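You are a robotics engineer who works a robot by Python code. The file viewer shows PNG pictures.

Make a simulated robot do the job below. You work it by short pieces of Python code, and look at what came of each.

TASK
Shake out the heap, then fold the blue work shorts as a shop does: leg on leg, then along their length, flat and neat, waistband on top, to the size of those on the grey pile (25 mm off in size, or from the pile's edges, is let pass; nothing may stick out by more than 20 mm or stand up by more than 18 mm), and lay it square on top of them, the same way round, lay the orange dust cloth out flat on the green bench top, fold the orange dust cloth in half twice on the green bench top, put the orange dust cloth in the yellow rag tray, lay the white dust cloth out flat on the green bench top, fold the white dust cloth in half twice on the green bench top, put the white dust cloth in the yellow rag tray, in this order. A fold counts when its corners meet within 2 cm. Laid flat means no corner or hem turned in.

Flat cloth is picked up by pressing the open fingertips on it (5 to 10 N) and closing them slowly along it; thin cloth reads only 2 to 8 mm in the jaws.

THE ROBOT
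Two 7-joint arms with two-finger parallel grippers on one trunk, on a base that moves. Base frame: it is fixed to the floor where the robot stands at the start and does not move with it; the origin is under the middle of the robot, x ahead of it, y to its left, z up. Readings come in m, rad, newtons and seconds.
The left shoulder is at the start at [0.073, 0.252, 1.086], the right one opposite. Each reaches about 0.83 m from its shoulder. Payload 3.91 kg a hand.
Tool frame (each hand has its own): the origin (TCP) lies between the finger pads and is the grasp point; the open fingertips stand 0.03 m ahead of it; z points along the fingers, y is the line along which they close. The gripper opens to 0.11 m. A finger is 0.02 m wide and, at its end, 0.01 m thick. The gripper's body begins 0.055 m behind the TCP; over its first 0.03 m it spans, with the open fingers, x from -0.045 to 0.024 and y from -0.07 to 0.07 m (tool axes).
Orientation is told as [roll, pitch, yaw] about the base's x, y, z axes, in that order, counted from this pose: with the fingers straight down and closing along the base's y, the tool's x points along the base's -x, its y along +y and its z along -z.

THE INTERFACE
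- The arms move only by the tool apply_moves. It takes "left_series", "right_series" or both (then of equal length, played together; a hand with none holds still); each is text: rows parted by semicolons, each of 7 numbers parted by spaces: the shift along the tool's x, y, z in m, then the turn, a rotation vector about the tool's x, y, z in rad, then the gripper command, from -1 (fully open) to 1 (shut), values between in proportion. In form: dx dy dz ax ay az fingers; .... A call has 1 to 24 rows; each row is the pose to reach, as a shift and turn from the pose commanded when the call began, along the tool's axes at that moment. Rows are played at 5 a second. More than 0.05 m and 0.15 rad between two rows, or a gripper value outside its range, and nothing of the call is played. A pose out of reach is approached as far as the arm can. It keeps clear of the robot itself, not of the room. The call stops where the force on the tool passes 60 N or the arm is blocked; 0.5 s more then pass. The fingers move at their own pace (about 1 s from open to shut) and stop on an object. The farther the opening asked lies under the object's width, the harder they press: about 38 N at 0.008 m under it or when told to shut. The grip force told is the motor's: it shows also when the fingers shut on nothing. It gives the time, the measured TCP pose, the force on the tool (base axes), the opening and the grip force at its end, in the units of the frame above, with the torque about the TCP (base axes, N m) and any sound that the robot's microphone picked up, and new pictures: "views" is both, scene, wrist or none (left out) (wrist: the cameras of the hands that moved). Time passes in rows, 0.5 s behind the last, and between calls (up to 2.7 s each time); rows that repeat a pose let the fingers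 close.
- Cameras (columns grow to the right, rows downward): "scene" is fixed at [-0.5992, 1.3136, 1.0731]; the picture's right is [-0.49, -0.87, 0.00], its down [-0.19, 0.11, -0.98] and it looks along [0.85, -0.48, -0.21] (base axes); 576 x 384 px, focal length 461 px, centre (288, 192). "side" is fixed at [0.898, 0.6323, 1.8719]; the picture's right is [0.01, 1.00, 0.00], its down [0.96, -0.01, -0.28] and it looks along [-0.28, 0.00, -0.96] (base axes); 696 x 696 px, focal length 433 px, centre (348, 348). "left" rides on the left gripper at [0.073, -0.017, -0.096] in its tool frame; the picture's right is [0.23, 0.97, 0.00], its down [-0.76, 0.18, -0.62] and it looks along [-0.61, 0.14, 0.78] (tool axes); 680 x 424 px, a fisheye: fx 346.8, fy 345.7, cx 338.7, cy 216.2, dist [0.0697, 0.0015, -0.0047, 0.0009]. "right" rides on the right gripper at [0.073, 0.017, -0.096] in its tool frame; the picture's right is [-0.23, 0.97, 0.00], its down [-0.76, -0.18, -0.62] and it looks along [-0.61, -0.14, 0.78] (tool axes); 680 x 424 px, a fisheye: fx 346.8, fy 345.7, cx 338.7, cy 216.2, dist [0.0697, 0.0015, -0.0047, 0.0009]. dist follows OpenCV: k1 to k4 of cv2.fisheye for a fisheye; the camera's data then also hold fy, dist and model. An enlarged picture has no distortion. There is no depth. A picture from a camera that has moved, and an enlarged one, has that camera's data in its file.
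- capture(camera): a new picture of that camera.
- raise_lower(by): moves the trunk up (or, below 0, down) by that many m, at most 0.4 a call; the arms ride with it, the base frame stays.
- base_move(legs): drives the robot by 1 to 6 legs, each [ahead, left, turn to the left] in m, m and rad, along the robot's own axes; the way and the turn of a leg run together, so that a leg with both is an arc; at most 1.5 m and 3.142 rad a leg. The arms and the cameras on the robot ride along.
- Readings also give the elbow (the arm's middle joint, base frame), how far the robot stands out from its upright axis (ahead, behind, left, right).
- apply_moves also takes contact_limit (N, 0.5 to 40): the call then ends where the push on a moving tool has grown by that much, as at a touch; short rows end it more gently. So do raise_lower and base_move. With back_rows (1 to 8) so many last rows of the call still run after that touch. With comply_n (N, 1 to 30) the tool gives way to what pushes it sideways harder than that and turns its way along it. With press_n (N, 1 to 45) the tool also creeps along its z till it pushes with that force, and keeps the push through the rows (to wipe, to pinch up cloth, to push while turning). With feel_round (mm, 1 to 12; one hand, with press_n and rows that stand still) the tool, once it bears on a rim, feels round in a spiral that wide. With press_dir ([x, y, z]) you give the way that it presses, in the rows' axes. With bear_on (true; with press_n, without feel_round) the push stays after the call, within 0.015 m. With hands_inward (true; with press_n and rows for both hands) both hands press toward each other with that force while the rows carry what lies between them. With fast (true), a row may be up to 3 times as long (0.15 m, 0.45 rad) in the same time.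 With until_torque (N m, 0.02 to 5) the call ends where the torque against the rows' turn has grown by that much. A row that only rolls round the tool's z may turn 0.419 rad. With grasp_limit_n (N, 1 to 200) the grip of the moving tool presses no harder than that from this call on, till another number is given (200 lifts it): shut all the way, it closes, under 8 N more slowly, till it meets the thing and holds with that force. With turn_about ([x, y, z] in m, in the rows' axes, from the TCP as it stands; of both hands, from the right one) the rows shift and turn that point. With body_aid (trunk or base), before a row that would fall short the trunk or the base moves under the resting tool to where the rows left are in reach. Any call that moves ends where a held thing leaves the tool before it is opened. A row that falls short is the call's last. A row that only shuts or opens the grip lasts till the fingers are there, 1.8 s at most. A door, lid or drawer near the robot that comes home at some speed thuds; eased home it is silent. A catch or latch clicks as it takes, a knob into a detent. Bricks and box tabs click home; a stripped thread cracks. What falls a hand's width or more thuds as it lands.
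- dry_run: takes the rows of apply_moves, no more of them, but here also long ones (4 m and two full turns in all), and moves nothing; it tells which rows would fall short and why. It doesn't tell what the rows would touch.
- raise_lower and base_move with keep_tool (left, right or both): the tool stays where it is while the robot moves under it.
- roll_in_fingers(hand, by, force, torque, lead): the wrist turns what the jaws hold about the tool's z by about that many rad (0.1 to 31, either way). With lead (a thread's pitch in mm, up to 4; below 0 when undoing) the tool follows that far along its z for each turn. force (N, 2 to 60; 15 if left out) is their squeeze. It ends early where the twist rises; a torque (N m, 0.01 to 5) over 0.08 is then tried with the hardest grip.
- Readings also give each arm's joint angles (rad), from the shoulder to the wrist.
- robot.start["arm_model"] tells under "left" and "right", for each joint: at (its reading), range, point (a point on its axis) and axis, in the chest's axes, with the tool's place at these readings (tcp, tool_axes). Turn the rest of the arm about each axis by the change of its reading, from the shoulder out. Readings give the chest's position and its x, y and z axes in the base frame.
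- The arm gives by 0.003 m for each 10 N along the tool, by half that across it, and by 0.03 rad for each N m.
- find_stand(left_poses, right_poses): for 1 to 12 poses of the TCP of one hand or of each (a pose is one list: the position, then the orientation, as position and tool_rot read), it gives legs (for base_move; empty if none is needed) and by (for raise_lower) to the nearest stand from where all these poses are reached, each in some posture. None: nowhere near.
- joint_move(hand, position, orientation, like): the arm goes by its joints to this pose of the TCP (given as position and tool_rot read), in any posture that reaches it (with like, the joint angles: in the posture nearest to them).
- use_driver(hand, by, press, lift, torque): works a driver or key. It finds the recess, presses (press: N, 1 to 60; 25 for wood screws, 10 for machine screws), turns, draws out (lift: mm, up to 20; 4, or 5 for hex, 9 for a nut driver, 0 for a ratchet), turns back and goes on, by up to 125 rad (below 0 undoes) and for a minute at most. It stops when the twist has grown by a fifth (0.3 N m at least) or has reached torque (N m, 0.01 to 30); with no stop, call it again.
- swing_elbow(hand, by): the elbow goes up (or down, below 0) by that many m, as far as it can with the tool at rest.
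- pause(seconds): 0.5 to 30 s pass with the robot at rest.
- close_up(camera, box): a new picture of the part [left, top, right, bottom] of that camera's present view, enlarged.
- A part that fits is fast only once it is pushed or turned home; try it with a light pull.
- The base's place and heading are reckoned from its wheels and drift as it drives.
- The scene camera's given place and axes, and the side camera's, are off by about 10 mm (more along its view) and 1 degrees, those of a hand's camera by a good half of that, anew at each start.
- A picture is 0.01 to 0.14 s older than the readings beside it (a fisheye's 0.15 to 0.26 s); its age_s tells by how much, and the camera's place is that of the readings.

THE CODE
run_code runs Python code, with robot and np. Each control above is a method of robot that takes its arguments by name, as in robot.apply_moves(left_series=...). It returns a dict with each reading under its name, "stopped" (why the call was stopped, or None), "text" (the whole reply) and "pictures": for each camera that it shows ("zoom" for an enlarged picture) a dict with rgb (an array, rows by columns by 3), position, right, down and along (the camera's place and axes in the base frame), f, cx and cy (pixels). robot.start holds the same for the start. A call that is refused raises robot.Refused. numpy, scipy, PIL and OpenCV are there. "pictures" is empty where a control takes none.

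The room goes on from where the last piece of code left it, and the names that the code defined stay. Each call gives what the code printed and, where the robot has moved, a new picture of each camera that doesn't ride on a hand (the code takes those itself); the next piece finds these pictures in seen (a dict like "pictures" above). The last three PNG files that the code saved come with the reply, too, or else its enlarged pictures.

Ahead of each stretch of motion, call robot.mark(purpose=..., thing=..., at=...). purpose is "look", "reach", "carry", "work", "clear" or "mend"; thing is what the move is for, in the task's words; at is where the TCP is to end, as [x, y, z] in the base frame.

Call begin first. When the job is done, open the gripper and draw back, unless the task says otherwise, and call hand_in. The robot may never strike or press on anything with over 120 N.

Request:
begin()

```text
The code runs in /workdir/runs/start0.
t: 0.0
left_position: [0.3327, 0.3452, 1.1012]
left_tool_rot: [-0.001, 0.0, -0.001]
left_contact_force: [-0.4, 0.5, 0.3]
left_ft_torque: [-0.01, 0.03, 0.01]
left_gripper_width: 0.1098
left_grasp_force: 0.1
left_joint angles: [0.59, 2.082, 0.422, 2.204, 2.257, -1.607, 0.745]
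left_elbow: [0.0907, 0.5361, 1.2633]
right_position: [0.3617, 0.047, 1.0851]
right_tool_rot: [0.001, 0.0, -0.001]
right_contact_force: [1.1, 0.2, 0.3]
right_ft_torque: [0.01, -0.01, 0.02]
right_gripper_width: 0.1103
right_grasp_force: 0.0
right_joint angles: [2.283, 0.031, -1.157, 1.747, -1.307, 1.944, -1.339]
right_elbow: [0.3978, -0.2369, 1.1578]
trunk travel left (down, up): [-0.35, 0.164]
robot x, y, heading: [-0.0015, -0.0002, 0.001]
stands out: [0.464, 0.306, 0.617, 0.318]
chest position: [0.0562, -0.0007, 1.0963]
chest axes: [[0.8595, 0.0, -0.5112], [0.0, 1.0, 0.0], [0.5112, 0.0, 0.8595]]
at 0 s; pictures: scene, side
```

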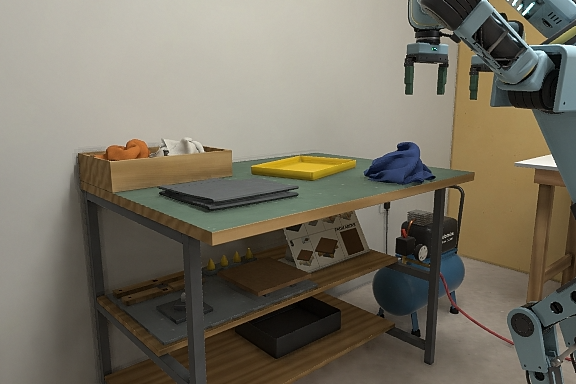

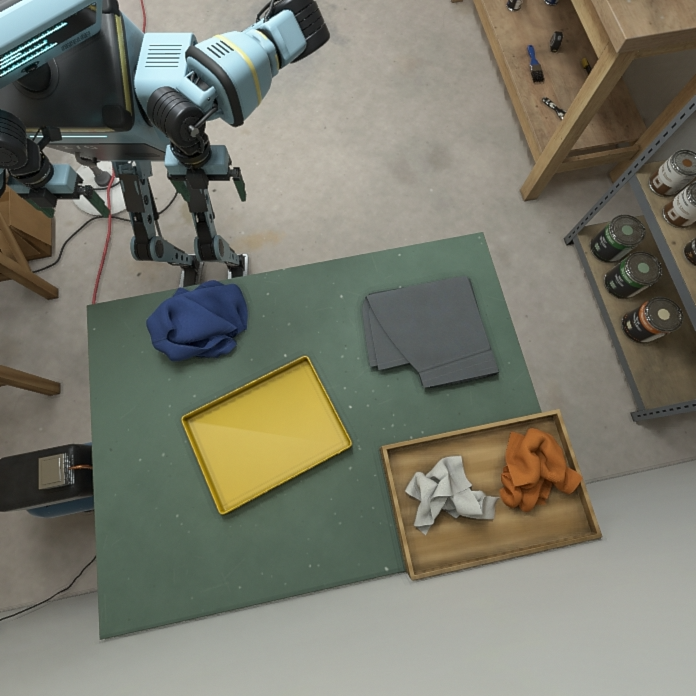

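```python
import numpy as np, cv2, json
from PIL import Image
print(robot.start.keys())
print(robot.start['text'])
print(robot.start['arm_model'])
for k,p in robot.start['pictures'].items():
    print(k,{a:b for a,b in p.items() if a!='rgb'})
r=robot.close_up(camera='side',box=[340,250,520,420]); Image.fromarray(r['pictures']['zoom']['rgb']).save('a.png'); print({a:b for a,b in r['pictures']['zoom'].items() if a!='rgb'}, r['pictures']['zoom']['rgb'].shape)
r=robot.close_up(camera='side',box=[120,250,280,400]); Image.fromarray(r['pictures']['zoom']['rgb']).save('b.png')
r=robot.close_up(camera='scene',box=[140,130,320,250]); Image.fromarray(r['pictures']['zoom']['rgb']).save('c.png')
```

```text
dict_keys(['stopped', 'text', 't', 'left_position', 'left_tool_rot', 'left_contact_force', 'left_ft_torque', 'left_gripper_width', 'left_grasp_force', 'left_joint angles', 'left_elbow', 'right_position', 'right_tool_rot', 'right_contact_force', 'right_ft_torque', 'right_gripper_width', 'right_grasp_force', 'right_joint angles', 'right_elbow', 'trunk travel left (down, up)', 'robot x, y, heading', 'stands out', 'chest position', 'chest axes', 'pictures', 'arm_model'])
t: 0.0
left_position: [0.3327, 0.3452, 1.1012]
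left_tool_rot: [-0.001, 0.0, -0.001]
left_contact_force: [-0.4, 0.5, 0.3]
left_ft_torque: [-0.01, 0.03, 0.01]
left_gripper_width: 0.1098
left_grasp_force: 0.1
left_joint angles: [0.59, 2.082, 0.422, 2.204, 2.257, -1.607, 0.745]
left_elbow: [0.0907, 0.5361, 1.2633]
right_position: [0.3617, 0.047, 1.0851]
right_tool_rot: [0.001, 0.0, -0.001]
right_contact_force: [1.1, 0.2, 0.3]
right_ft_torque: [0.01, -0.01, 0.02]
right_gripper_width: 0.1103
right_grasp_force: 0.0
right_joint angles: [2.283, 0.031, -1.157, 1.747, -1.307, 1.944, -1.339]
right_elbow: [0.3978, -0.2369, 1.1578]
trunk travel left (down, up): [-0.35, 0.164]
robot x, y, heading: [-0.0015, -0.0002, 0.001]
stands out: [0.464, 0.306, 0.617, 0.318]
chest position: [0.0562, -0.0007, 1.0963]
chest axes: [[0.8595, 0.0, -0.5112], [0.0, 1.0, 0.0], [0.5112, 0.0, 0.8595]]
{'left': {'at': [0.5894, 2.08183, 0.42167, 2.20418, 2.25689, -1.60762, 0.74543], 'range': [[-1.15192, 2.96706], [-0.40143, 2.56563], [-2.56563, 2.56563], [0.03491, 2.51327], [-2.86234, 2.86234], [-2.00713, 2.00713], [-3.00197, 3.00197]], 'point': [[0.02, 0.182, 0.0], [0.02, 0.252, 0.0], [-0.0071, 0.3391, 0.0406], [-0.0537, 0.5363, 0.1594], [0.0099, 0.4872, 0.2236], [0.1378, 0.3456, 0.3086], [0.1659, 0.3456, 0.2614]], 'axis': [[0.0, -1.0, 0.0], [0.8313, 0.0, 0.5558], [0.2719, -0.8722, -0.4066], [0.7825, 0.4463, -0.4341], [-0.6124, 0.6776, -0.4072], [-0.5828, -0.735, -0.3467], [-0.5113, 0.0, 0.8594]], 'slides': [False, False, False, False, False, False, False], 'tcp': [0.235, 0.3456, 0.1454], 'tool_axes': [[-0.8594, -0.0002, -0.5113], [-0.0002, 1.0, -0.0001], [0.5113, 0.0, -0.8594]]}, 'right': {'at': [2.28272, 0.03089, -1.15698, 1.74725, -1.30795, 1.94342, -1.33849], 'range': [[-1.15192, 2.96706], [-0.40143, 2.56563], [-2.56563, 2.56563], [0.03491, 2.51327],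 [-2.86234, 2.86234], [-2.00713, 2.00713], [-3.00197, 3.00197]], 'point': [[0.02, -0.182, 0.0], [0.02, -0.252, 0.0], [0.0956, -0.2551, 0.0652], [0.2646, -0.2348, 0.227], [0.2493, -0.1418, 0.268], [0.1719, 0.0475, 0.3104], [0.2, 0.0475, 0.2631]], 'axis': [[0.0, -1.0, 0.0], [0.6532, 0.0, -0.7572], [0.7568, -0.0308, 0.6529], [-0.6075, -0.402, 0.6851], [-0.3705, 0.9063, 0.2033], [-0.8363, -0.2303, -0.4975], [0.5113, 0.0, -0.8594]], 'slides': [False, False, False, False, False, False, False], 'tcp': [0.269, 0.0475, 0.1471], 'tool_axes': [[-0.8594, -0.0001, -0.5113], [-0.0001, 1.0, -0.0001], [0.5113, 0.0, -0.8594]]}}
scene {'position': array([-0.5992,  1.3136,  1.0731]), 'right': array([-0.4944, -0.8693,  0.    ]), 'down': array([-0.1861,  0.1058, -0.9768]), 'along': array([ 0.8491, -0.4829, -0.2141]), 'f': 461.4, 'cx': 288.0, 'cy': 192.0, 'age_s': 0.103}
right {'position': array([0.2898, 0.0651, 1.1798]), 'right': array([ 2.268e-01,  9.740e-01, -1.000e-04]), 'down': array([ 0.7619, -0.1774,  0.623 ]), 'along': array([ 0.6067, -0.1414, -0.7823]), 'f': 346.8, 'cx': 338.7, 'cy': 216.2, 'fy': 345.7, 'dist': array([ 0.0697,  0.0015, -0.0047,  0.0009]), 'model': 'fisheye', 'age_s': 0.17}
left {'position': array([0.2586, 0.3282, 1.1959]), 'right': array([-0.2276,  0.9737,  0.0018]), 'down': array([0.7616, 0.1769, 0.6235]), 'along': array([ 0.6068,  0.1433, -0.7819]), 'f': 346.8, 'cx': 338.7, 'cy': 216.2, 'fy': 345.7, 'dist': array([ 0.0697,  0.0015, -0.0047,  0.0009]), 'model': 'fisheye', 'age_s': 0.201}
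side {'position': array([0.898 , 0.6323, 1.8719]), 'right': array([0.0096, 1.    , 0.    ]), 'down': array([ 0.9609, -0.0092, -0.2767]), 'along': array([-0.2767,  0.0026, -0.9609]), 'f': 433.2, 'cx': 348.0, 'cy': 348.0, 'age_s': 0.114}
{'position': array([0.898 , 0.6323, 1.8719]), 'right': array([0.0096, 1.    , 0.    ]), 'down': array([ 0.9609, -0.0092, -0.2767]), 'along': array([-0.2767,  0.0026, -0.9609]), 'f': 1675.1, 'cx': 30.9, 'cy': 398.3, 'age_s': 0.114} (696, 696, 3)
at 0 s; pictures: a.png, b.png, c.png
```

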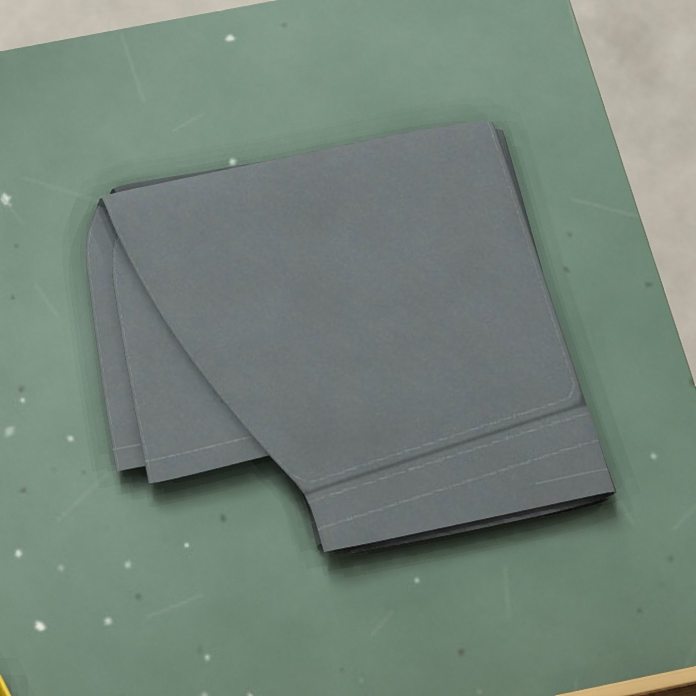

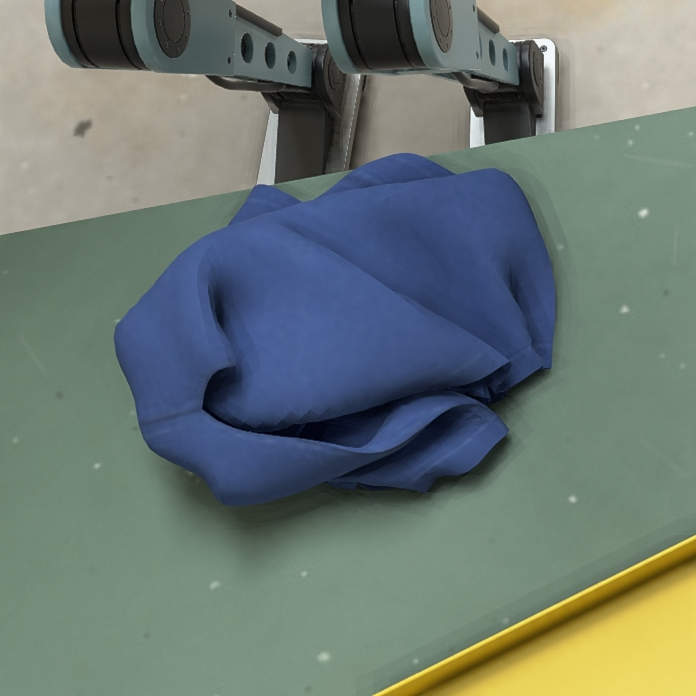

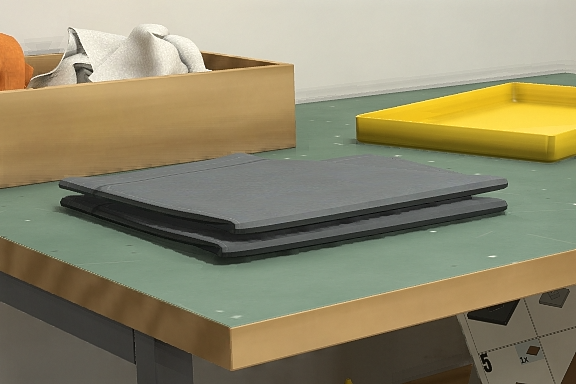

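```python
from scipy.spatial.transform import Rotation as Rot
def ray(p,u,v):
    if p.get('model')=='fisheye':
        K=np.array([[p['f'],0,p['cx']],[0,p['fy'],p['cy']],[0,0,1.]])
        x,y=cv2.fisheye.undistortPoints(np.array([[[u,v]]],float),K,np.array(p['dist']).reshape(4,1))[0,0]
    else:
        x,y=(u-p['cx'])/p['f'],(v-p['cy'])/p['f']
    d=np.array(p['along'])+x*np.array(p['right'])+y*np.array(p['down'])
    return np.array(p['position'],float),d/np.linalg.norm(d)
def onz(p,u,v,z):
    o,d=ray(p,u,v); return o+d*(z-o[2])/d[2]
def proj(p,X):
    X=np.array(X,float)-p['position']; c=np.array([X@p['right'],X@p['down'],X@p['along']])
    if p.get('model')=='fisheye':
        K=np.array([[p['f'],0,p['cx']],[0,p['fy'],p['cy']],[0,0,1.]])
        return cv2.fisheye.distortPoints(np.array([[c[:2]/c[2]]]),K,np.array(p['dist']).reshape(4,1))[0,0]
    return np.array([p['cx']+p['f']*c[0]/c[2],p['cy']+p['f']*c[1]/c[2]])
def tri(*obs):
    A=np.zeros((3,3));b=np.zeros(3);rs=[]
    for p,u,v in obs:
        o,d=ray(p,u,v);M=np.eye(3)-np.outer(d,d);A+=M;b+=M@o;rs.append((o,M))
    X=np.linalg.solve(A,b); return X,[float(np.linalg.norm(M@(X-o))) for o,M in rs]
np.set_printoptions(precision=4,suppress=True)
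P=robot.start['pictures']; SC=P['scene']; SD=P['side']
print(tri((SC,212,233),(SD,483,233)))
print(tri((SC,474,172),(SD,87,306)))
def zoom(cam,box,name=None):
    z=robot.close_up(camera=cam,box=list(box))['pictures']['zoom']
    if name: Image.fromarray(z['rgb']).save(name)
    return z
Image.fromarray(P['left']['rgb']).save('a.png');Image.fromarray(P['right']['rgb']).save('b.png')
z=zoom('scene',[350,120,490,213],'c.png')
```

```text
(array([0.2537, 1.0115, 0.7936]), [0.0058031795710896715, 0.005803179571089869])
(array([ 0.4691, -0.0531,  0.7962]), [0.0046197671415059245, 0.0046197671415059175])
at 0 s; pictures: a.png, b.png, c.png
```

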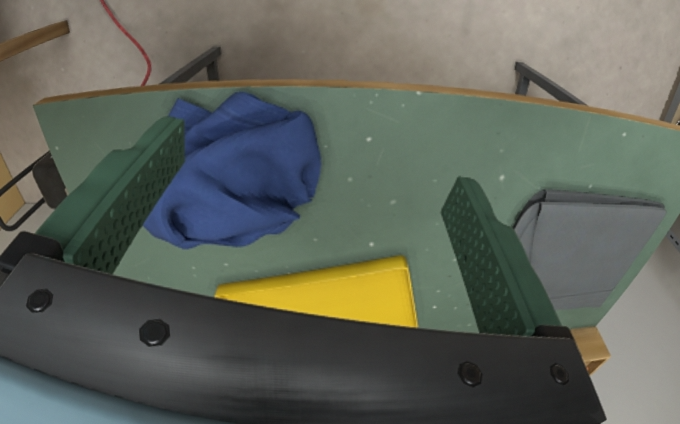

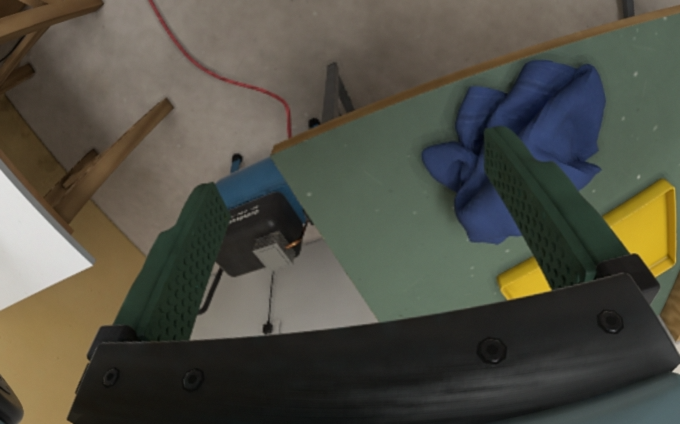

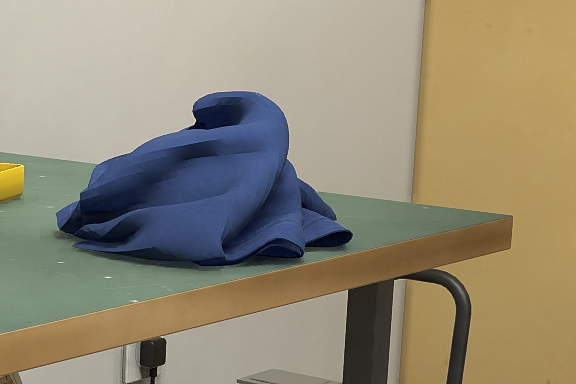

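```python
ZT=0.795
def projN(p,X):
    X=np.asarray(X,float)-p['position']; c=np.stack([X@p['right'],X@p['down'],X@p['along']],-1)
    if p.get('model')=='fisheye':
        r=np.hypot(c[...,0],c[...,1]); th=np.arctan2(r,c[...,2]); k=p['dist']
        td=th*(1+k[0]*th**2+k[1]*th**4+k[2]*th**6+k[3]*th**8)
        s=td/np.maximum(r,1e-9)
        return np.stack([p['cx']+p['f']*c[...,0]*s,p['cy']+p['fy']*c[...,1]*s],-1)
    return np.stack([p['cx']+p['f']*c[...,0]/c[...,2],p['cy']+p['f']*c[...,1]/c[...,2]],-1)
for uv in [(483,233),(87,306),(100,638),(540,410)]: print(uv,onz(SD,*uv,ZT))
A=onz(SD,87,306,ZT);B=onz(SD,483,233,ZT);C=onz(SD,100,638,ZT)
print(np.linalg.norm(B-A),np.linalg.norm(C-A),np.degrees(np.arctan2(*(C-A)[[1,0]])),np.degrees(np.arctan2(*(B-A)[[1,0]])))
for nm,uv,z in [('tray',[(182,415),(305,356),(352,446),(222,514)],0.825),('box',[(382,447),(558,410),(601,538),(412,579)],0.88)]:
    print(nm,[onz(SD,*q,z) for q in uv])
print(tri((SC,111,163),(SD,558,410)),tri((SC,232,150),(SD,382,447)))
print(tri((SC,311,171),(SD,305,356)))
```

```text
(483, 233) [0.2563 1.0166 0.795 ]
(87, 306) [ 0.4649 -0.0583  0.795 ]
(100, 638) [1.2373 0.0911 0.795 ]
(540, 410) [0.7528 1.1107 0.795 ]
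1.0949286845791548 0.7866475175433076 10.944147695736044 100.98274190141053
tray [array([0.7606, 0.2338, 0.825 ]), array([0.6163, 0.5274, 0.825 ]), array([0.8374, 0.6423, 0.825 ]), array([0.9851, 0.346 , 0.825 ])]
box [array([0.8434, 0.7088, 0.88  ]), array([0.7646, 1.1142, 0.88  ]), array([1.0358, 1.1662, 0.88  ]), array([1.1102, 0.7624, 0.88  ])]
(array([0.7638, 1.1134, 0.876 ]), [0.00248234361489272, 0.002482343614892194]) (array([0.8436, 0.7097, 0.878 ]), [0.0008186926705980486, 0.0008186926705984638])
(array([0.6191, 0.5315, 0.8255]), [0.004683278240091792, 0.004683278240091742])
at 0 s; pictures: none, as the robot has not moved
```

```python
TH=np.radians(11.0); O=np.array([0.465,-0.058]); EU=np.array([np.cos(TH),np.sin(TH)]); EV=np.array([-np.sin(TH),np.cos(TH)])
def W(u,v,z=ZT): 
    q=O+u*EU+v*EV; return np.array([q[0],q[1],z])
def T(X):
    X=np.asarray(X,float); d=X[:2]-O; return np.array([d@EU,d@EV,X[2]])
def ortho(p,u0=-0.1,u1=0.8,v0=-0.05,v1=1.15,z=None,s=900,name=None,grid=0.1):
    z=ZT if z is None else z
    us=u1-(np.arange(int((u1-u0)*s))+.5)/s; vs=v1-(np.arange(int((v1-v0)*s))+.5)/s
    V,U=np.meshgrid(vs,us)
    X=np.stack([O[0]+U*EU[0]+V*EV[0],O[1]+U*EU[1]+V*EV[1],np.full_like(U,z)],-1)
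    q=projN(p,X).astype(np.float32)
    im=cv2.remap(p['rgb'],q[...,0]-0.5*0,q[...,1]-0.5*0,cv2.INTER_CUBIC)
    if grid:
        ov=im.copy()
        for u in np.arange(np.ceil(u0/grid),np.floor(u1/grid)+1)*grid:
            y=int((u1-u)*s); cv2.line(ov,(0,y),(im.shape[1],y),(255,255,255),1); cv2.putText(im,'%.2f'%u,(2,y-2),0,0.4,(255,0,0),1);cv2.putText(ov,'%.2f'%u,(2,y-2),0,0.4,(255,0,0),1)
        for v in np.arange(np.ceil(v0/grid),np.floor(v1/grid)+1)*grid:
            x=int((v1-v)*s); cv2.line(ov,(x,0),(x,im.shape[0]),(255,255,255),1); cv2.putText(im,'%.2f'%v,(x+2,12),0,0.4,(255,0,0),1);cv2.putText(ov,'%.2f'%v,(x+2,12),0,0.4,(255,0,0),1)
        im=cv2.addWeighted(im,0.75,ov,0.25,0)
    if name: Image.fromarray(im).save(name)
    return im
def boxfor(p,u0,u1,v0,v1,z=None):
    z=ZT if z is None else z
    q=np.array([proj(p,W(u,v,z)) for u in(u0,u1) for v in (v0,v1)])
    return [float(max(0,q[:,0].min())),float(max(0,q[:,1].min())),float(min(p['rgb'].shape[1],q[:,0].max())),float(min(p['rgb'].shape[0],q[:,1].max()))]
def top(u0,u1,v0,v1,name,z=None,s=None,grid=0.05):
    s=s or min(1000/(v1-v0),900/(u1-u0))
    zz=zoom('side',[int(round(b)) for b in boxfor(SD,u0,u1,v0,v1,z)])
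    ortho(zz,u0,u1,v0,v1,z,s,name,grid); return zz
ortho(SD,name='a.png');
top(0.0,0.42,0.65,1.1,'b.png',z=0.825)
print(T([0,0,0]))
```

```text
[-0.4454  0.1457  0.    ]
at 0 s; pictures: a.png, b.png
```

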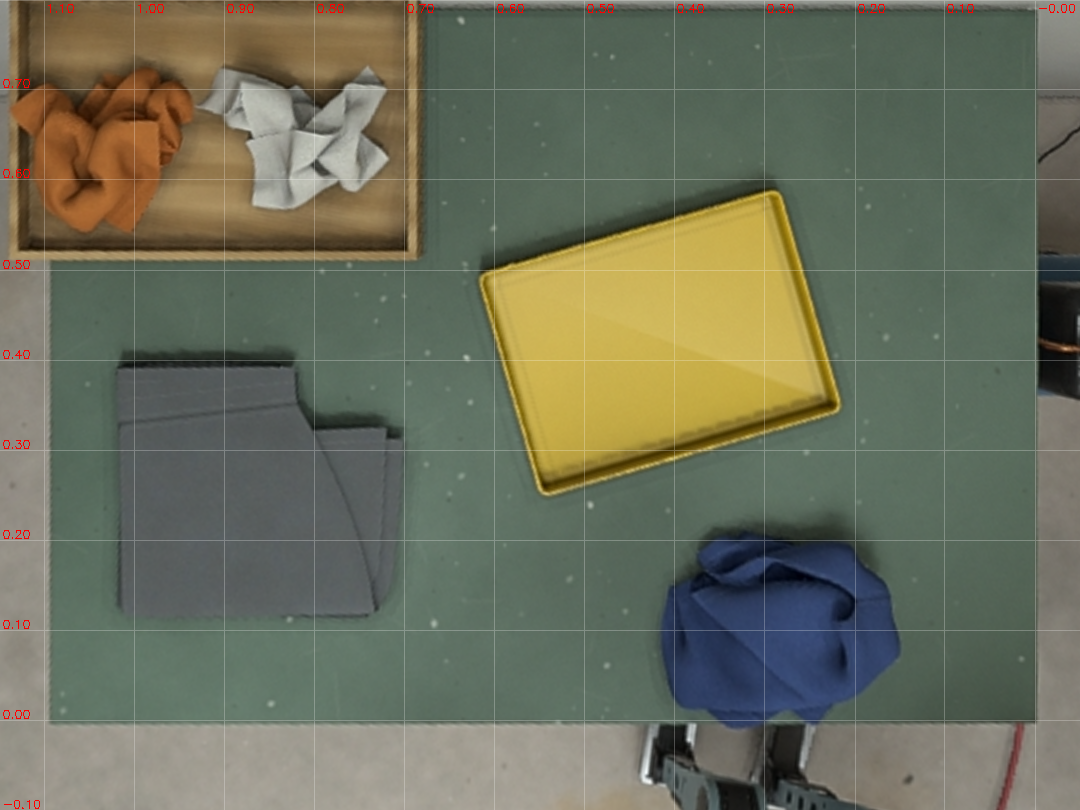

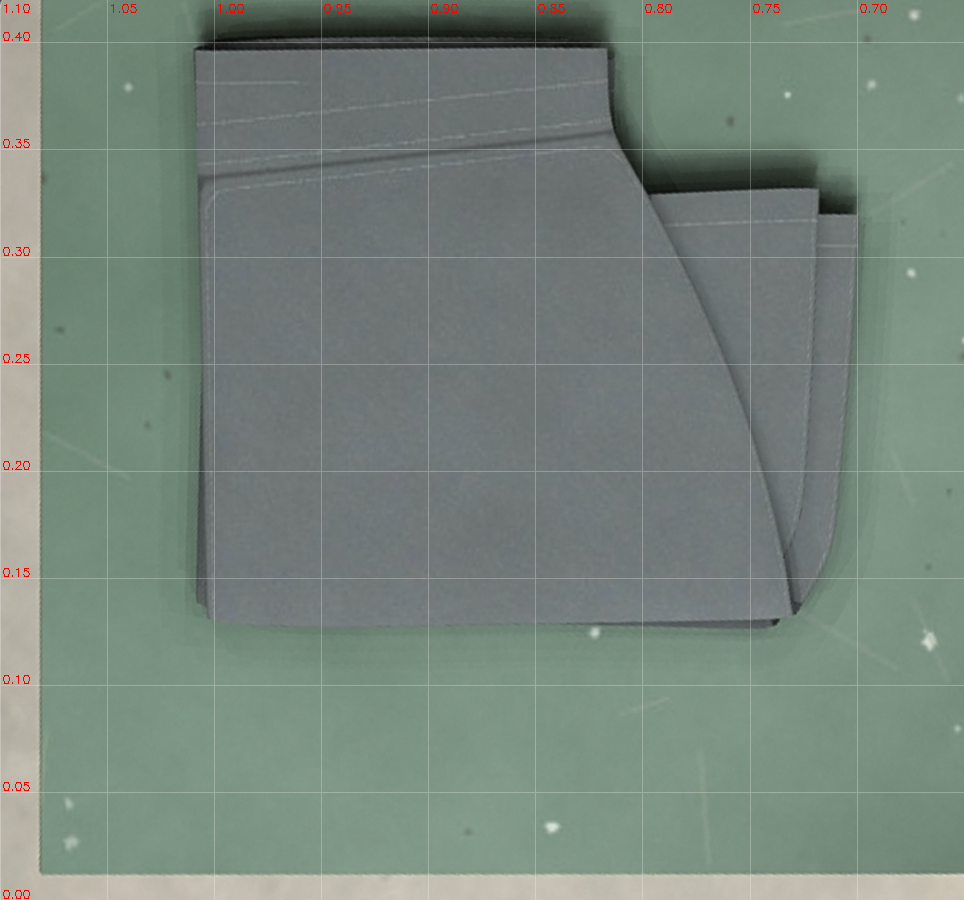

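```python
def enh(rgb,g=0.6):
    return (255*(np.clip(rgb/ np.percentile(rgb,99.5),0,1))**g).astype(np.uint8)
def sv(p,name,g=None):
    rgb=p['rgb'] if isinstance(p,dict) else p
    Image.fromarray(enh(rgb,g) if g else rgb).save(name)
zl=zoom('left',[130,70,340,260]); sv(zl,'a.png',0.7)
zr=zoom('right',[410,45,620,255]); sv(zr,'b.png',0.7)
zs=zoom('side',[140,265,256,375]); sv(zs,'c.png',0.7)
```

```text
at 0 s; pictures: a.png, b.png, c.png
```

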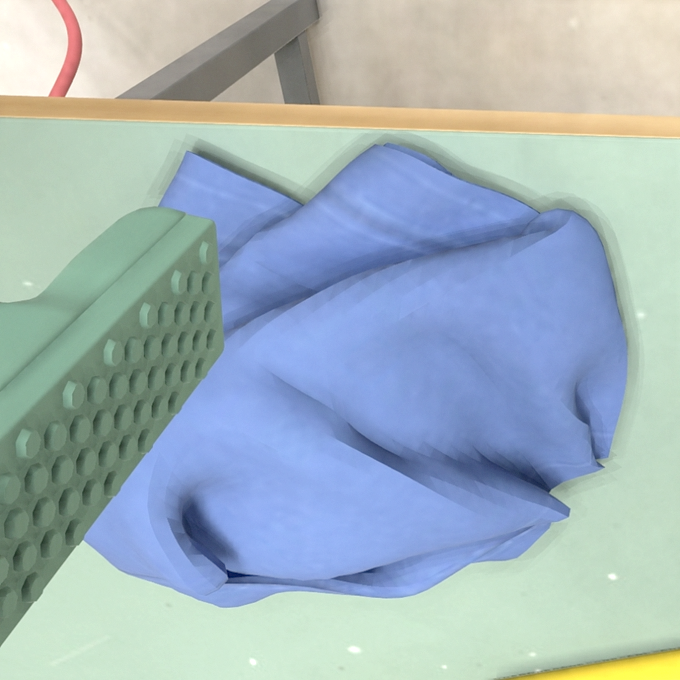

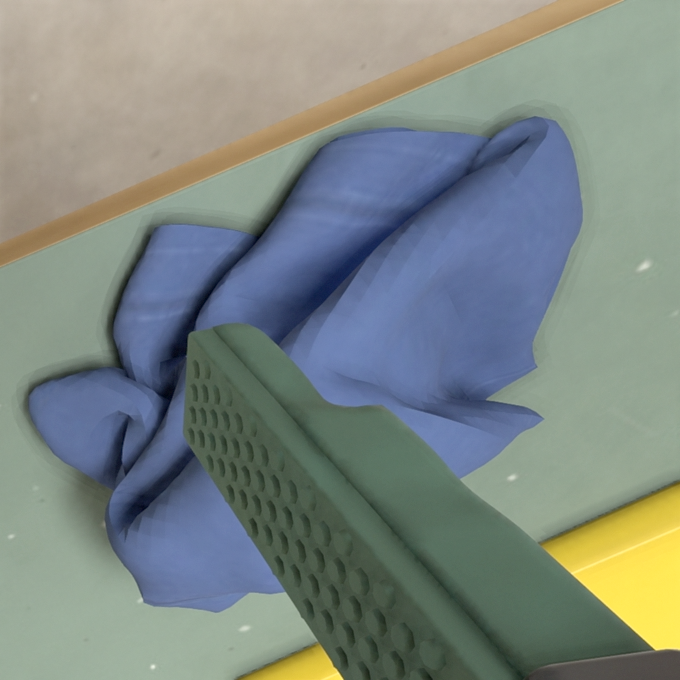

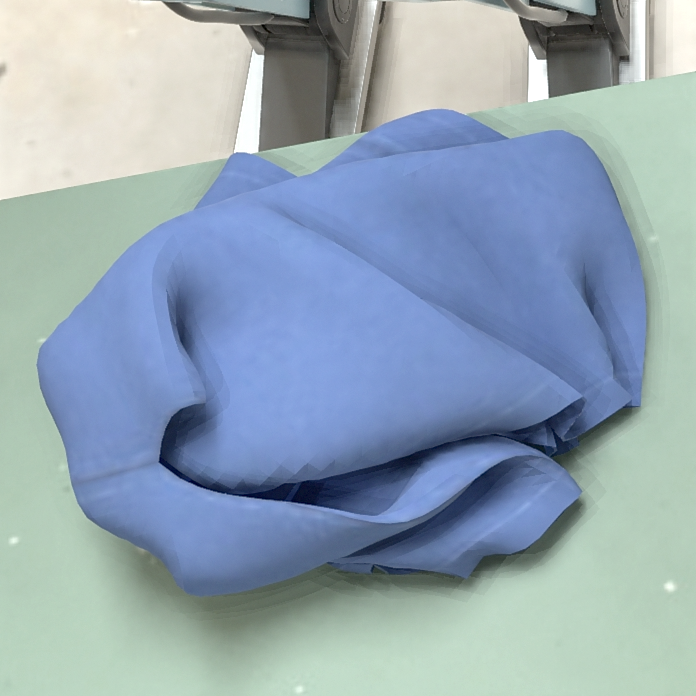

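```python
zc=zoom('scene',[355,130,451,194]); sv(cv2.resize(enh(zc['rgb'],0.6),None,fx=1.7,fy=1.7,interpolation=cv2.INTER_CUBIC),'a.png')
z=zoom('side',[390,400,600,560]); sv(z,'b.png')
z=zoom('scene',[85,110,245,215]); sv(z,'c.png')
```

```text
at 0 s; pictures: a.png, b.png, c.png
```

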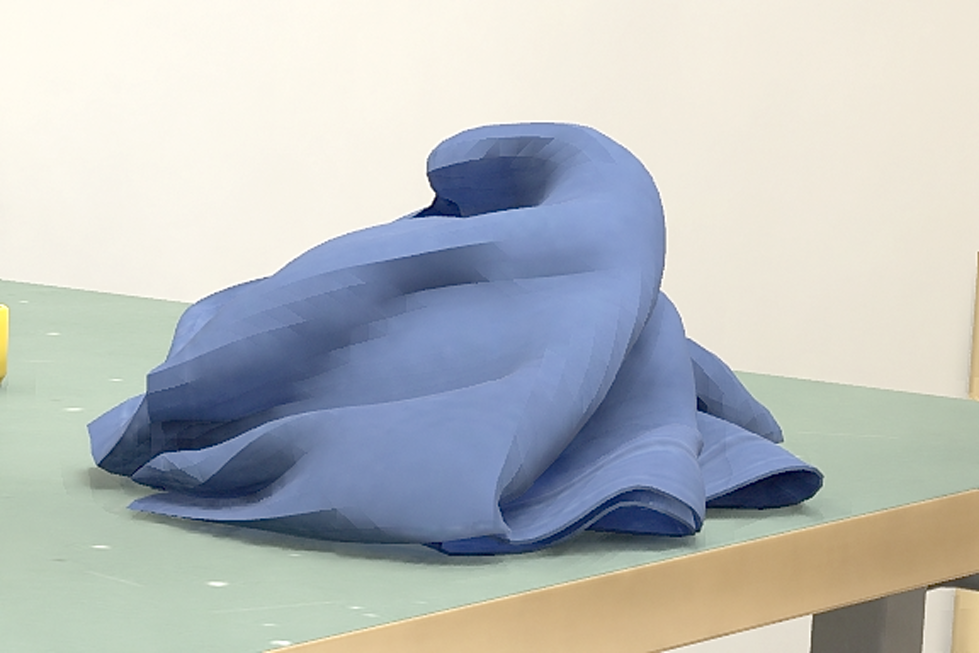

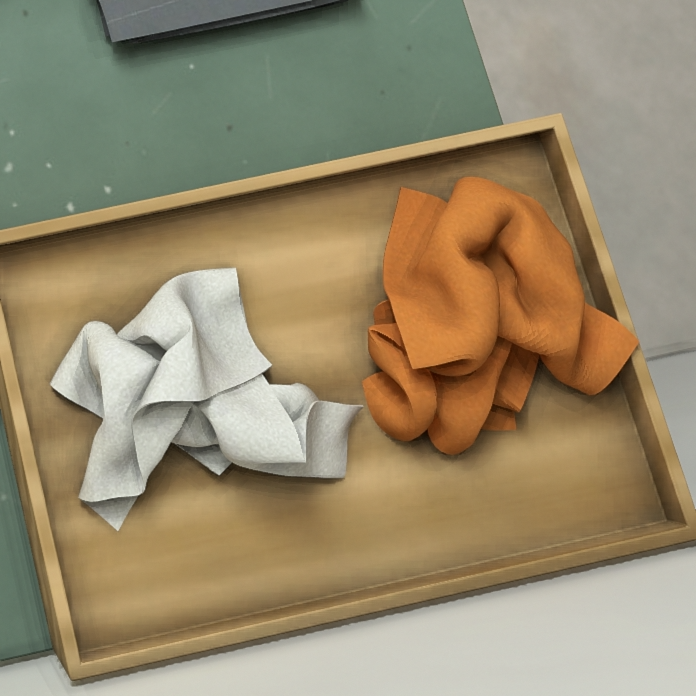

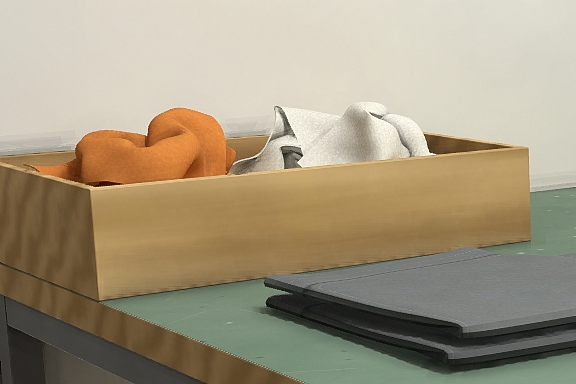

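```python
import time
z=zoom('scene',[384,0,576,384]); sv(z,'a.png',0.8)
z=zoom('side',[0,0,340,320]); sv(z,'b.png',0.8)
R0=np.diag([-1.,1,-1])
def RM(rpy): return Rot.from_euler('xyz',rpy).as_matrix()@R0
def RPY(R): return Rot.from_matrix(R@R0.T).as_euler('xyz')
def pose(u,v,z,r=0,p=0,y=0): return list(W(u,v,z))+[r,p,y+TH]
for nm,l,r in [('work',[pose(0.47,0.53,0.83),pose(0.03,0.6,0.83)],[pose(0.47,0.15,0.83),pose(0.03,0.05,0.83)]),
               ('box',[pose(0.62,1.0,0.86)],None),('box tilt',[pose(0.62,1.0,0.86,0,-0.6)],None)]:
    kw={'left_poses':l}
    if r: kw['right_poses']=r
    print(nm,robot.find_stand(**kw)['text'])
```

```text
work legs: None
by: None
box legs: [[0.3, 0.6, 0.0], [0.0, 0.0, -0.262]]
by: 0.1
box tilt legs: [[0.3, 0.45, 0.0]]
by: 0.0
at 0 s; pictures: scene, side, a.png, b.png
```

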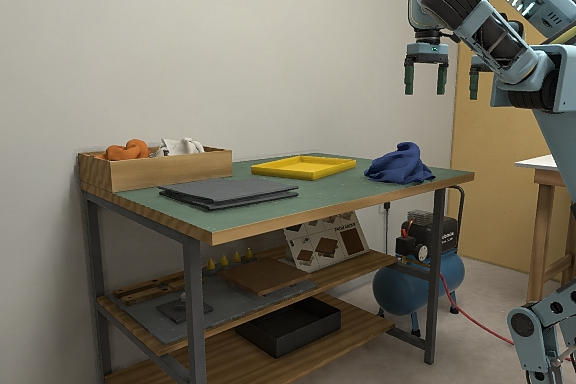

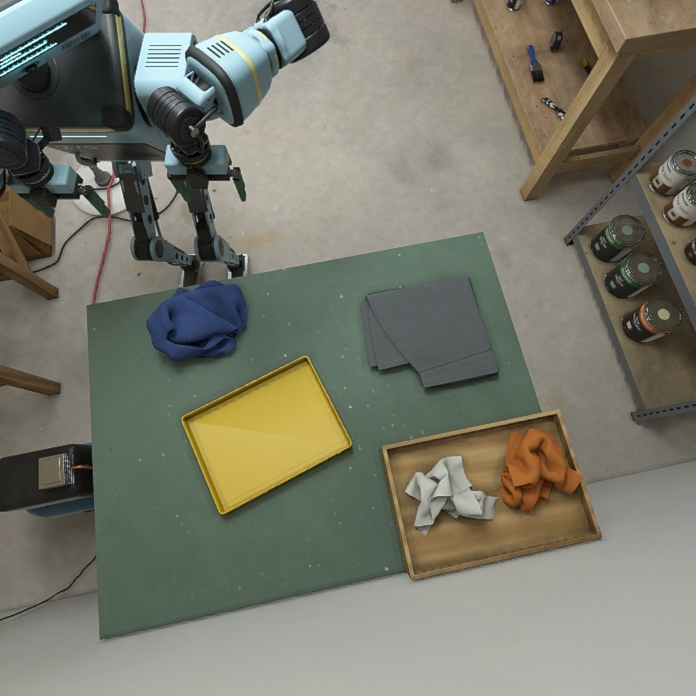

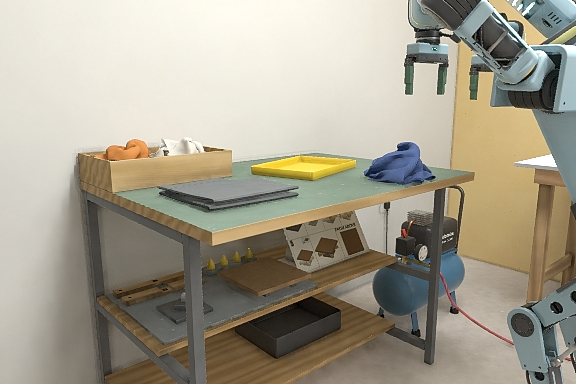

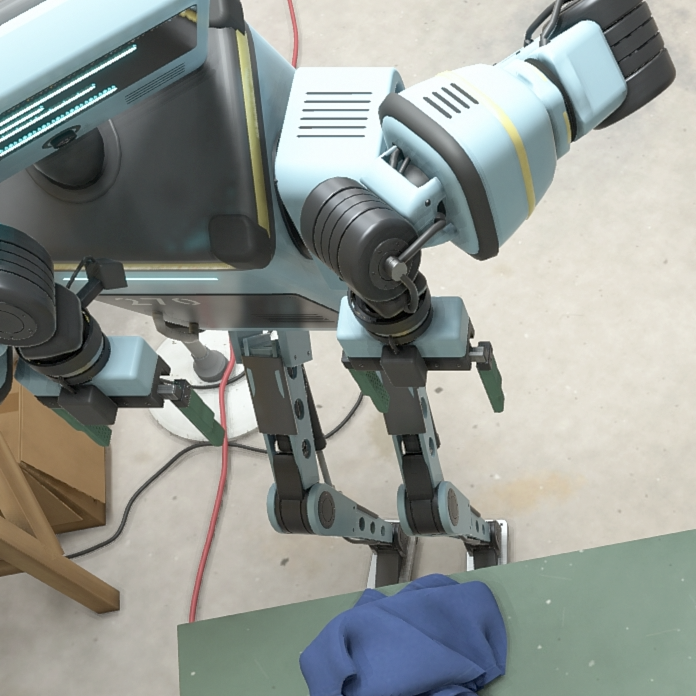

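```python
print('knee',tri((SC,521,323),(SD,213,248)))
print('rack foot',T(onz(SD,567,243,0)),T(onz(SD,634,418,0.0)),T(onz(SD,634,418,0.4)),T(onz(SD,567,243,0.2)))
print('bench2 leg',T(onz(SD,527,197,0)))
print('foot',onz(SD,249,254,0.02),onz(SD,247,275,0.02))
# belly line in scene, assume y=0.1
for uv in [(535,112),(560,170),(575,205),(492,103),(508,315)]:
    o,d=ray(SC,*uv); 
    print(uv,[o+d*(y-o[1])/d[1] for y in (0.0,0.1,0.2)])
for uv in [(396,259),(393,326)]:
    o,d=ray(SC,*uv); t=(0.06-T(o)[1])/(d[:2]@EV); print('shelf',T(o+d*t))
AM=robot.start['arm_model']
def fk(h,q,full=False):
    m=AM[h]; R=np.eye(3); t=np.zeros(3); pts=[];ax=[]
    for i in range(7):
        a=np.array(m['axis'][i]);p=np.array(m['point'][i]); pts.append(R@p+t); ax.append(R@a)
        Ri=Rot.from_rotvec(a*(q[i]-m['at'][i])).as_matrix()
        t=R@(p-Ri@p)+t; R=R@Ri
    P_=R@np.array(m['tcp'])+t; Rt=R@np.array(m['tool_axes']).T
    return (P_,Rt,np.array(pts),np.array(ax)) if full else (P_,Rt)
S=robot.start
Cp=np.array(S['chest position']);CR=np.array(S['chest axes']).T
for h in('left','right'):
    p,R=fk(h,S[h+'_joint angles']); print(Cp+CR@p,S[h+'_position'],RPY(CR@R))
```

```text
knee (array([0.1053, 0.1499, 0.4399]), [0.00918473599827089, 0.009184735998270927])
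rack foot [-0.2769  1.8459  0.    ] [0.5813 1.8443 0.    ] [0.5761 1.5773 0.4   ] [-0.1879  1.7122  0.2   ]
bench2 leg [-0.5618  1.7367  0.    ]
foot [-0.1039  0.172   0.02  ] [0.005  0.1685 0.02  ]
(535, 112) [array([0.2389, 0.    , 1.0123]), array([0.1751, 0.1   , 1.0169]), array([0.1113, 0.2   , 1.0216])]
(560, 170) [array([0.1447, 0.    , 0.8531]), array([0.088 , 0.1   , 0.8699]), array([0.0314, 0.2   , 0.8866])]
(575, 205) [array([0.0911, 0.    , 0.7621]), array([0.0385, 0.1   , 0.7858]), array([-0.014 ,  0.2   ,  0.8095])]
(492, 103) [array([0.387 , 0.    , 1.0351]), array([0.3119, 0.1   , 1.038 ]), array([0.2368, 0.2   , 1.0409])]
(508, 315) [array([0.2528, 0.    , 0.356 ]), array([0.1879, 0.1   , 0.4106]), array([0.1231, 0.2   , 0.4652])]
shelf [0.2783 0.06   0.4049]
shelf [0.2755 0.06   0.1081]
[0.3326 0.3448 1.1014] [0.3327, 0.3452, 1.1012] [-0.0004 -0.0015 -0.0002]
[0.3626 0.0466 1.0853] [0.3617, 0.047, 1.0851] [-0.0007  0.0004  0.0006]
at 0 s; pictures: none, as the robot has not moved
```

```python
from scipy import ndimage as ndi
def spots(p,z=None,u0=0.0,u1=0.78,v0=0.0,v1=1.09,s=1500,thr=14):
    im=ortho(p,u0,u1,v0,v1,z,s,None,0).astype(float)
    g=im.mean(2); bg=ndi.median_filter(im[::3,::3],size=(9,9,1)); bg=cv2.resize(bg,(im.shape[1],im.shape[0]))
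    green=(bg[...,1]>bg[...,0]*1.08)&(bg[...,1]>bg[...,2]*1.03)&(bg[...,1]>60)
    green=ndi.binary_erosion(green,iterations=14)
    d=ndi.gaussian_filter(g-bg.mean(2),1.5)*green
    lab,n=ndi.label(d>thr); out=[]
    for i in range(1,n+1):
        m=lab==i
        if 8<m.sum()<500:
            y,x=ndi.center_of_mass(d*m); out.append((u1-(y+.5)/s,v1-(x+.5)/s,d[m].max()))
    return np.array(out)
MAP=[]
for (u0,u1,v0,v1) in [(0,0.4,0,0.55),(0,0.4,0.55,1.09),(0.4,0.78,0,0.7)]:
    zz=zoom('side',[int(round(b)) for b in boxfor(SD,u0-.02,u1+.02,v0-.02,v1+.02)])
    MAP+=list(spots(zz,None,u0,u1,v0,v1))
MAP=np.array(MAP); print(MAP)
print(spots(P['left'],u1=0.4)); print(spots(P['right'],u1=0.5))
ortho(P['left'],name='a.png',u1=0.5);ortho(P['right'],name='b.png',u1=0.5);
```

```text
[[ 0.3493  0.0872 19.2106]
 [ 0.3322  0.1881 27.0889]
 [ 0.3112  0.1917 51.9419]
 [ 0.2981  0.2547 41.6005]
 [ 0.2469  0.2482 22.6504]
 [ 0.243   0.1965 30.268 ]
 [ 0.24    0.4949 80.7909]
 [ 0.2337  0.4082 43.9317]
 [ 0.1573  0.5178 32.8783]
 [ 0.157   0.1347 30.3483]
 [ 0.122   0.4558 46.4056]
 [ 0.0687  0.0159 54.7035]
 [ 0.0615  0.4765 68.5315]
 [ 0.013   0.4756 23.4268]
 [ 0.3754  0.696  36.9298]
 [ 0.3741  1.0529 36.4279]
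 [ 0.3705  0.7364 40.438 ]
 [ 0.3689  0.6529 23.6879]
 [ 0.3539  0.6277 61.2889]
 [ 0.285   0.677  46.2256]
 [ 0.2719  0.6381 38.3526]
 [ 0.2526  0.651  37.5548]
 [ 0.2492  0.5847 17.9653]
 [ 0.1951  0.5899 21.018 ]
 [ 0.1192  0.5712 22.5015]
 [ 0.1083  0.6683 66.5735]
 [ 0.0662  0.6549 27.6162]
 [ 0.03    1.0801 25.5393]
 [ 0.019   0.8494 70.7131]
 [ 0.0119  1.079  38.3194]
 [ 0.7624  0.4096 31.6453]
 [ 0.7563  0.5789 18.8238]
 [ 0.7487  0.3087 42.8024]
 [ 0.7484  0.2019 25.2144]
 [ 0.74    0.489  39.0848]
 [ 0.7412  0.3819 20.6528]
 [ 0.7372  0.4701 60.6449]
 [ 0.7311  0.3617 34.704 ]
 [ 0.6817  0.646  22.3634]
 [ 0.6814  0.4762 22.2603]
 [ 0.6813  0.0669 17.4463]
 [ 0.6625  0.5541 34.7209]
 [ 0.6586  0.6057 21.058 ]
 [ 0.6454  0.6364 43.3441]
 [ 0.64    0.5467 33.9118]
 [ 0.611   0.2089 24.2391]
 [ 0.6068  0.5441 28.0138]
 [ 0.5907  0.1941 34.5247]
 [ 0.5772  0.6138 24.0269]
 [ 0.575   0.6569 41.9646]
 [ 0.571   0.1861 54.5112]
 [ 0.5526  0.4819 23.8147]
 [ 0.5469  0.6022 48.9206]
 [ 0.5445  0.1395 18.8378]
 [ 0.507   0.634  43.2955]
 [ 0.5002  0.6328 40.3056]
 [ 0.4952  0.0471 20.688 ]
 [ 0.4871  0.634  26.011 ]
 [ 0.4565  0.1277 19.2735]
 [ 0.4505  0.1825 20.6626]
 [ 0.4257  0.1659 44.632 ]
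 [ 0.4268  0.1102 49.9676]
 [ 0.4101  0.6754 44.8832]]
[[ 0.362   0.6226 28.1759]
 [ 0.3168  0.1766 23.484 ]
 [ 0.3034  0.2402 31.7762]
 [ 0.2781  0.6303 27.3762]
 [ 0.2449  0.4846 62.2462]
 [ 0.2381  0.3956 21.9208]
 [ 0.1968  0.706  27.8524]
 [ 0.1608  0.5077 28.6276]
 [ 0.1358  0.5993 14.678 ]
 [ 0.1248  0.4436 28.8632]
 [ 0.1132  0.83   33.9276]
 [ 0.1101  0.6628 55.1408]
 [ 0.067   0.6482 16.1945]
 [ 0.063   0.4643 60.0291]
 [ 0.0176  0.8512 51.5137]
 [ 0.0147  0.5021 18.0809]
 [ 0.0133  0.4629 17.0025]]
[[ 0.325   0.1892 18.9144]
 [ 0.3115  0.2537 27.3272]
 [ 0.2527  0.5002 54.0856]
 [ 0.2463  0.411  23.5956]
 [ 0.1686  0.5242 22.4876]
 [ 0.1328  0.4601 25.8496]
 [ 0.0793  0.0099 20.6232]
 [ 0.0712  0.4816 40.5769]]
at 0 s; pictures: a.png, b.png
```

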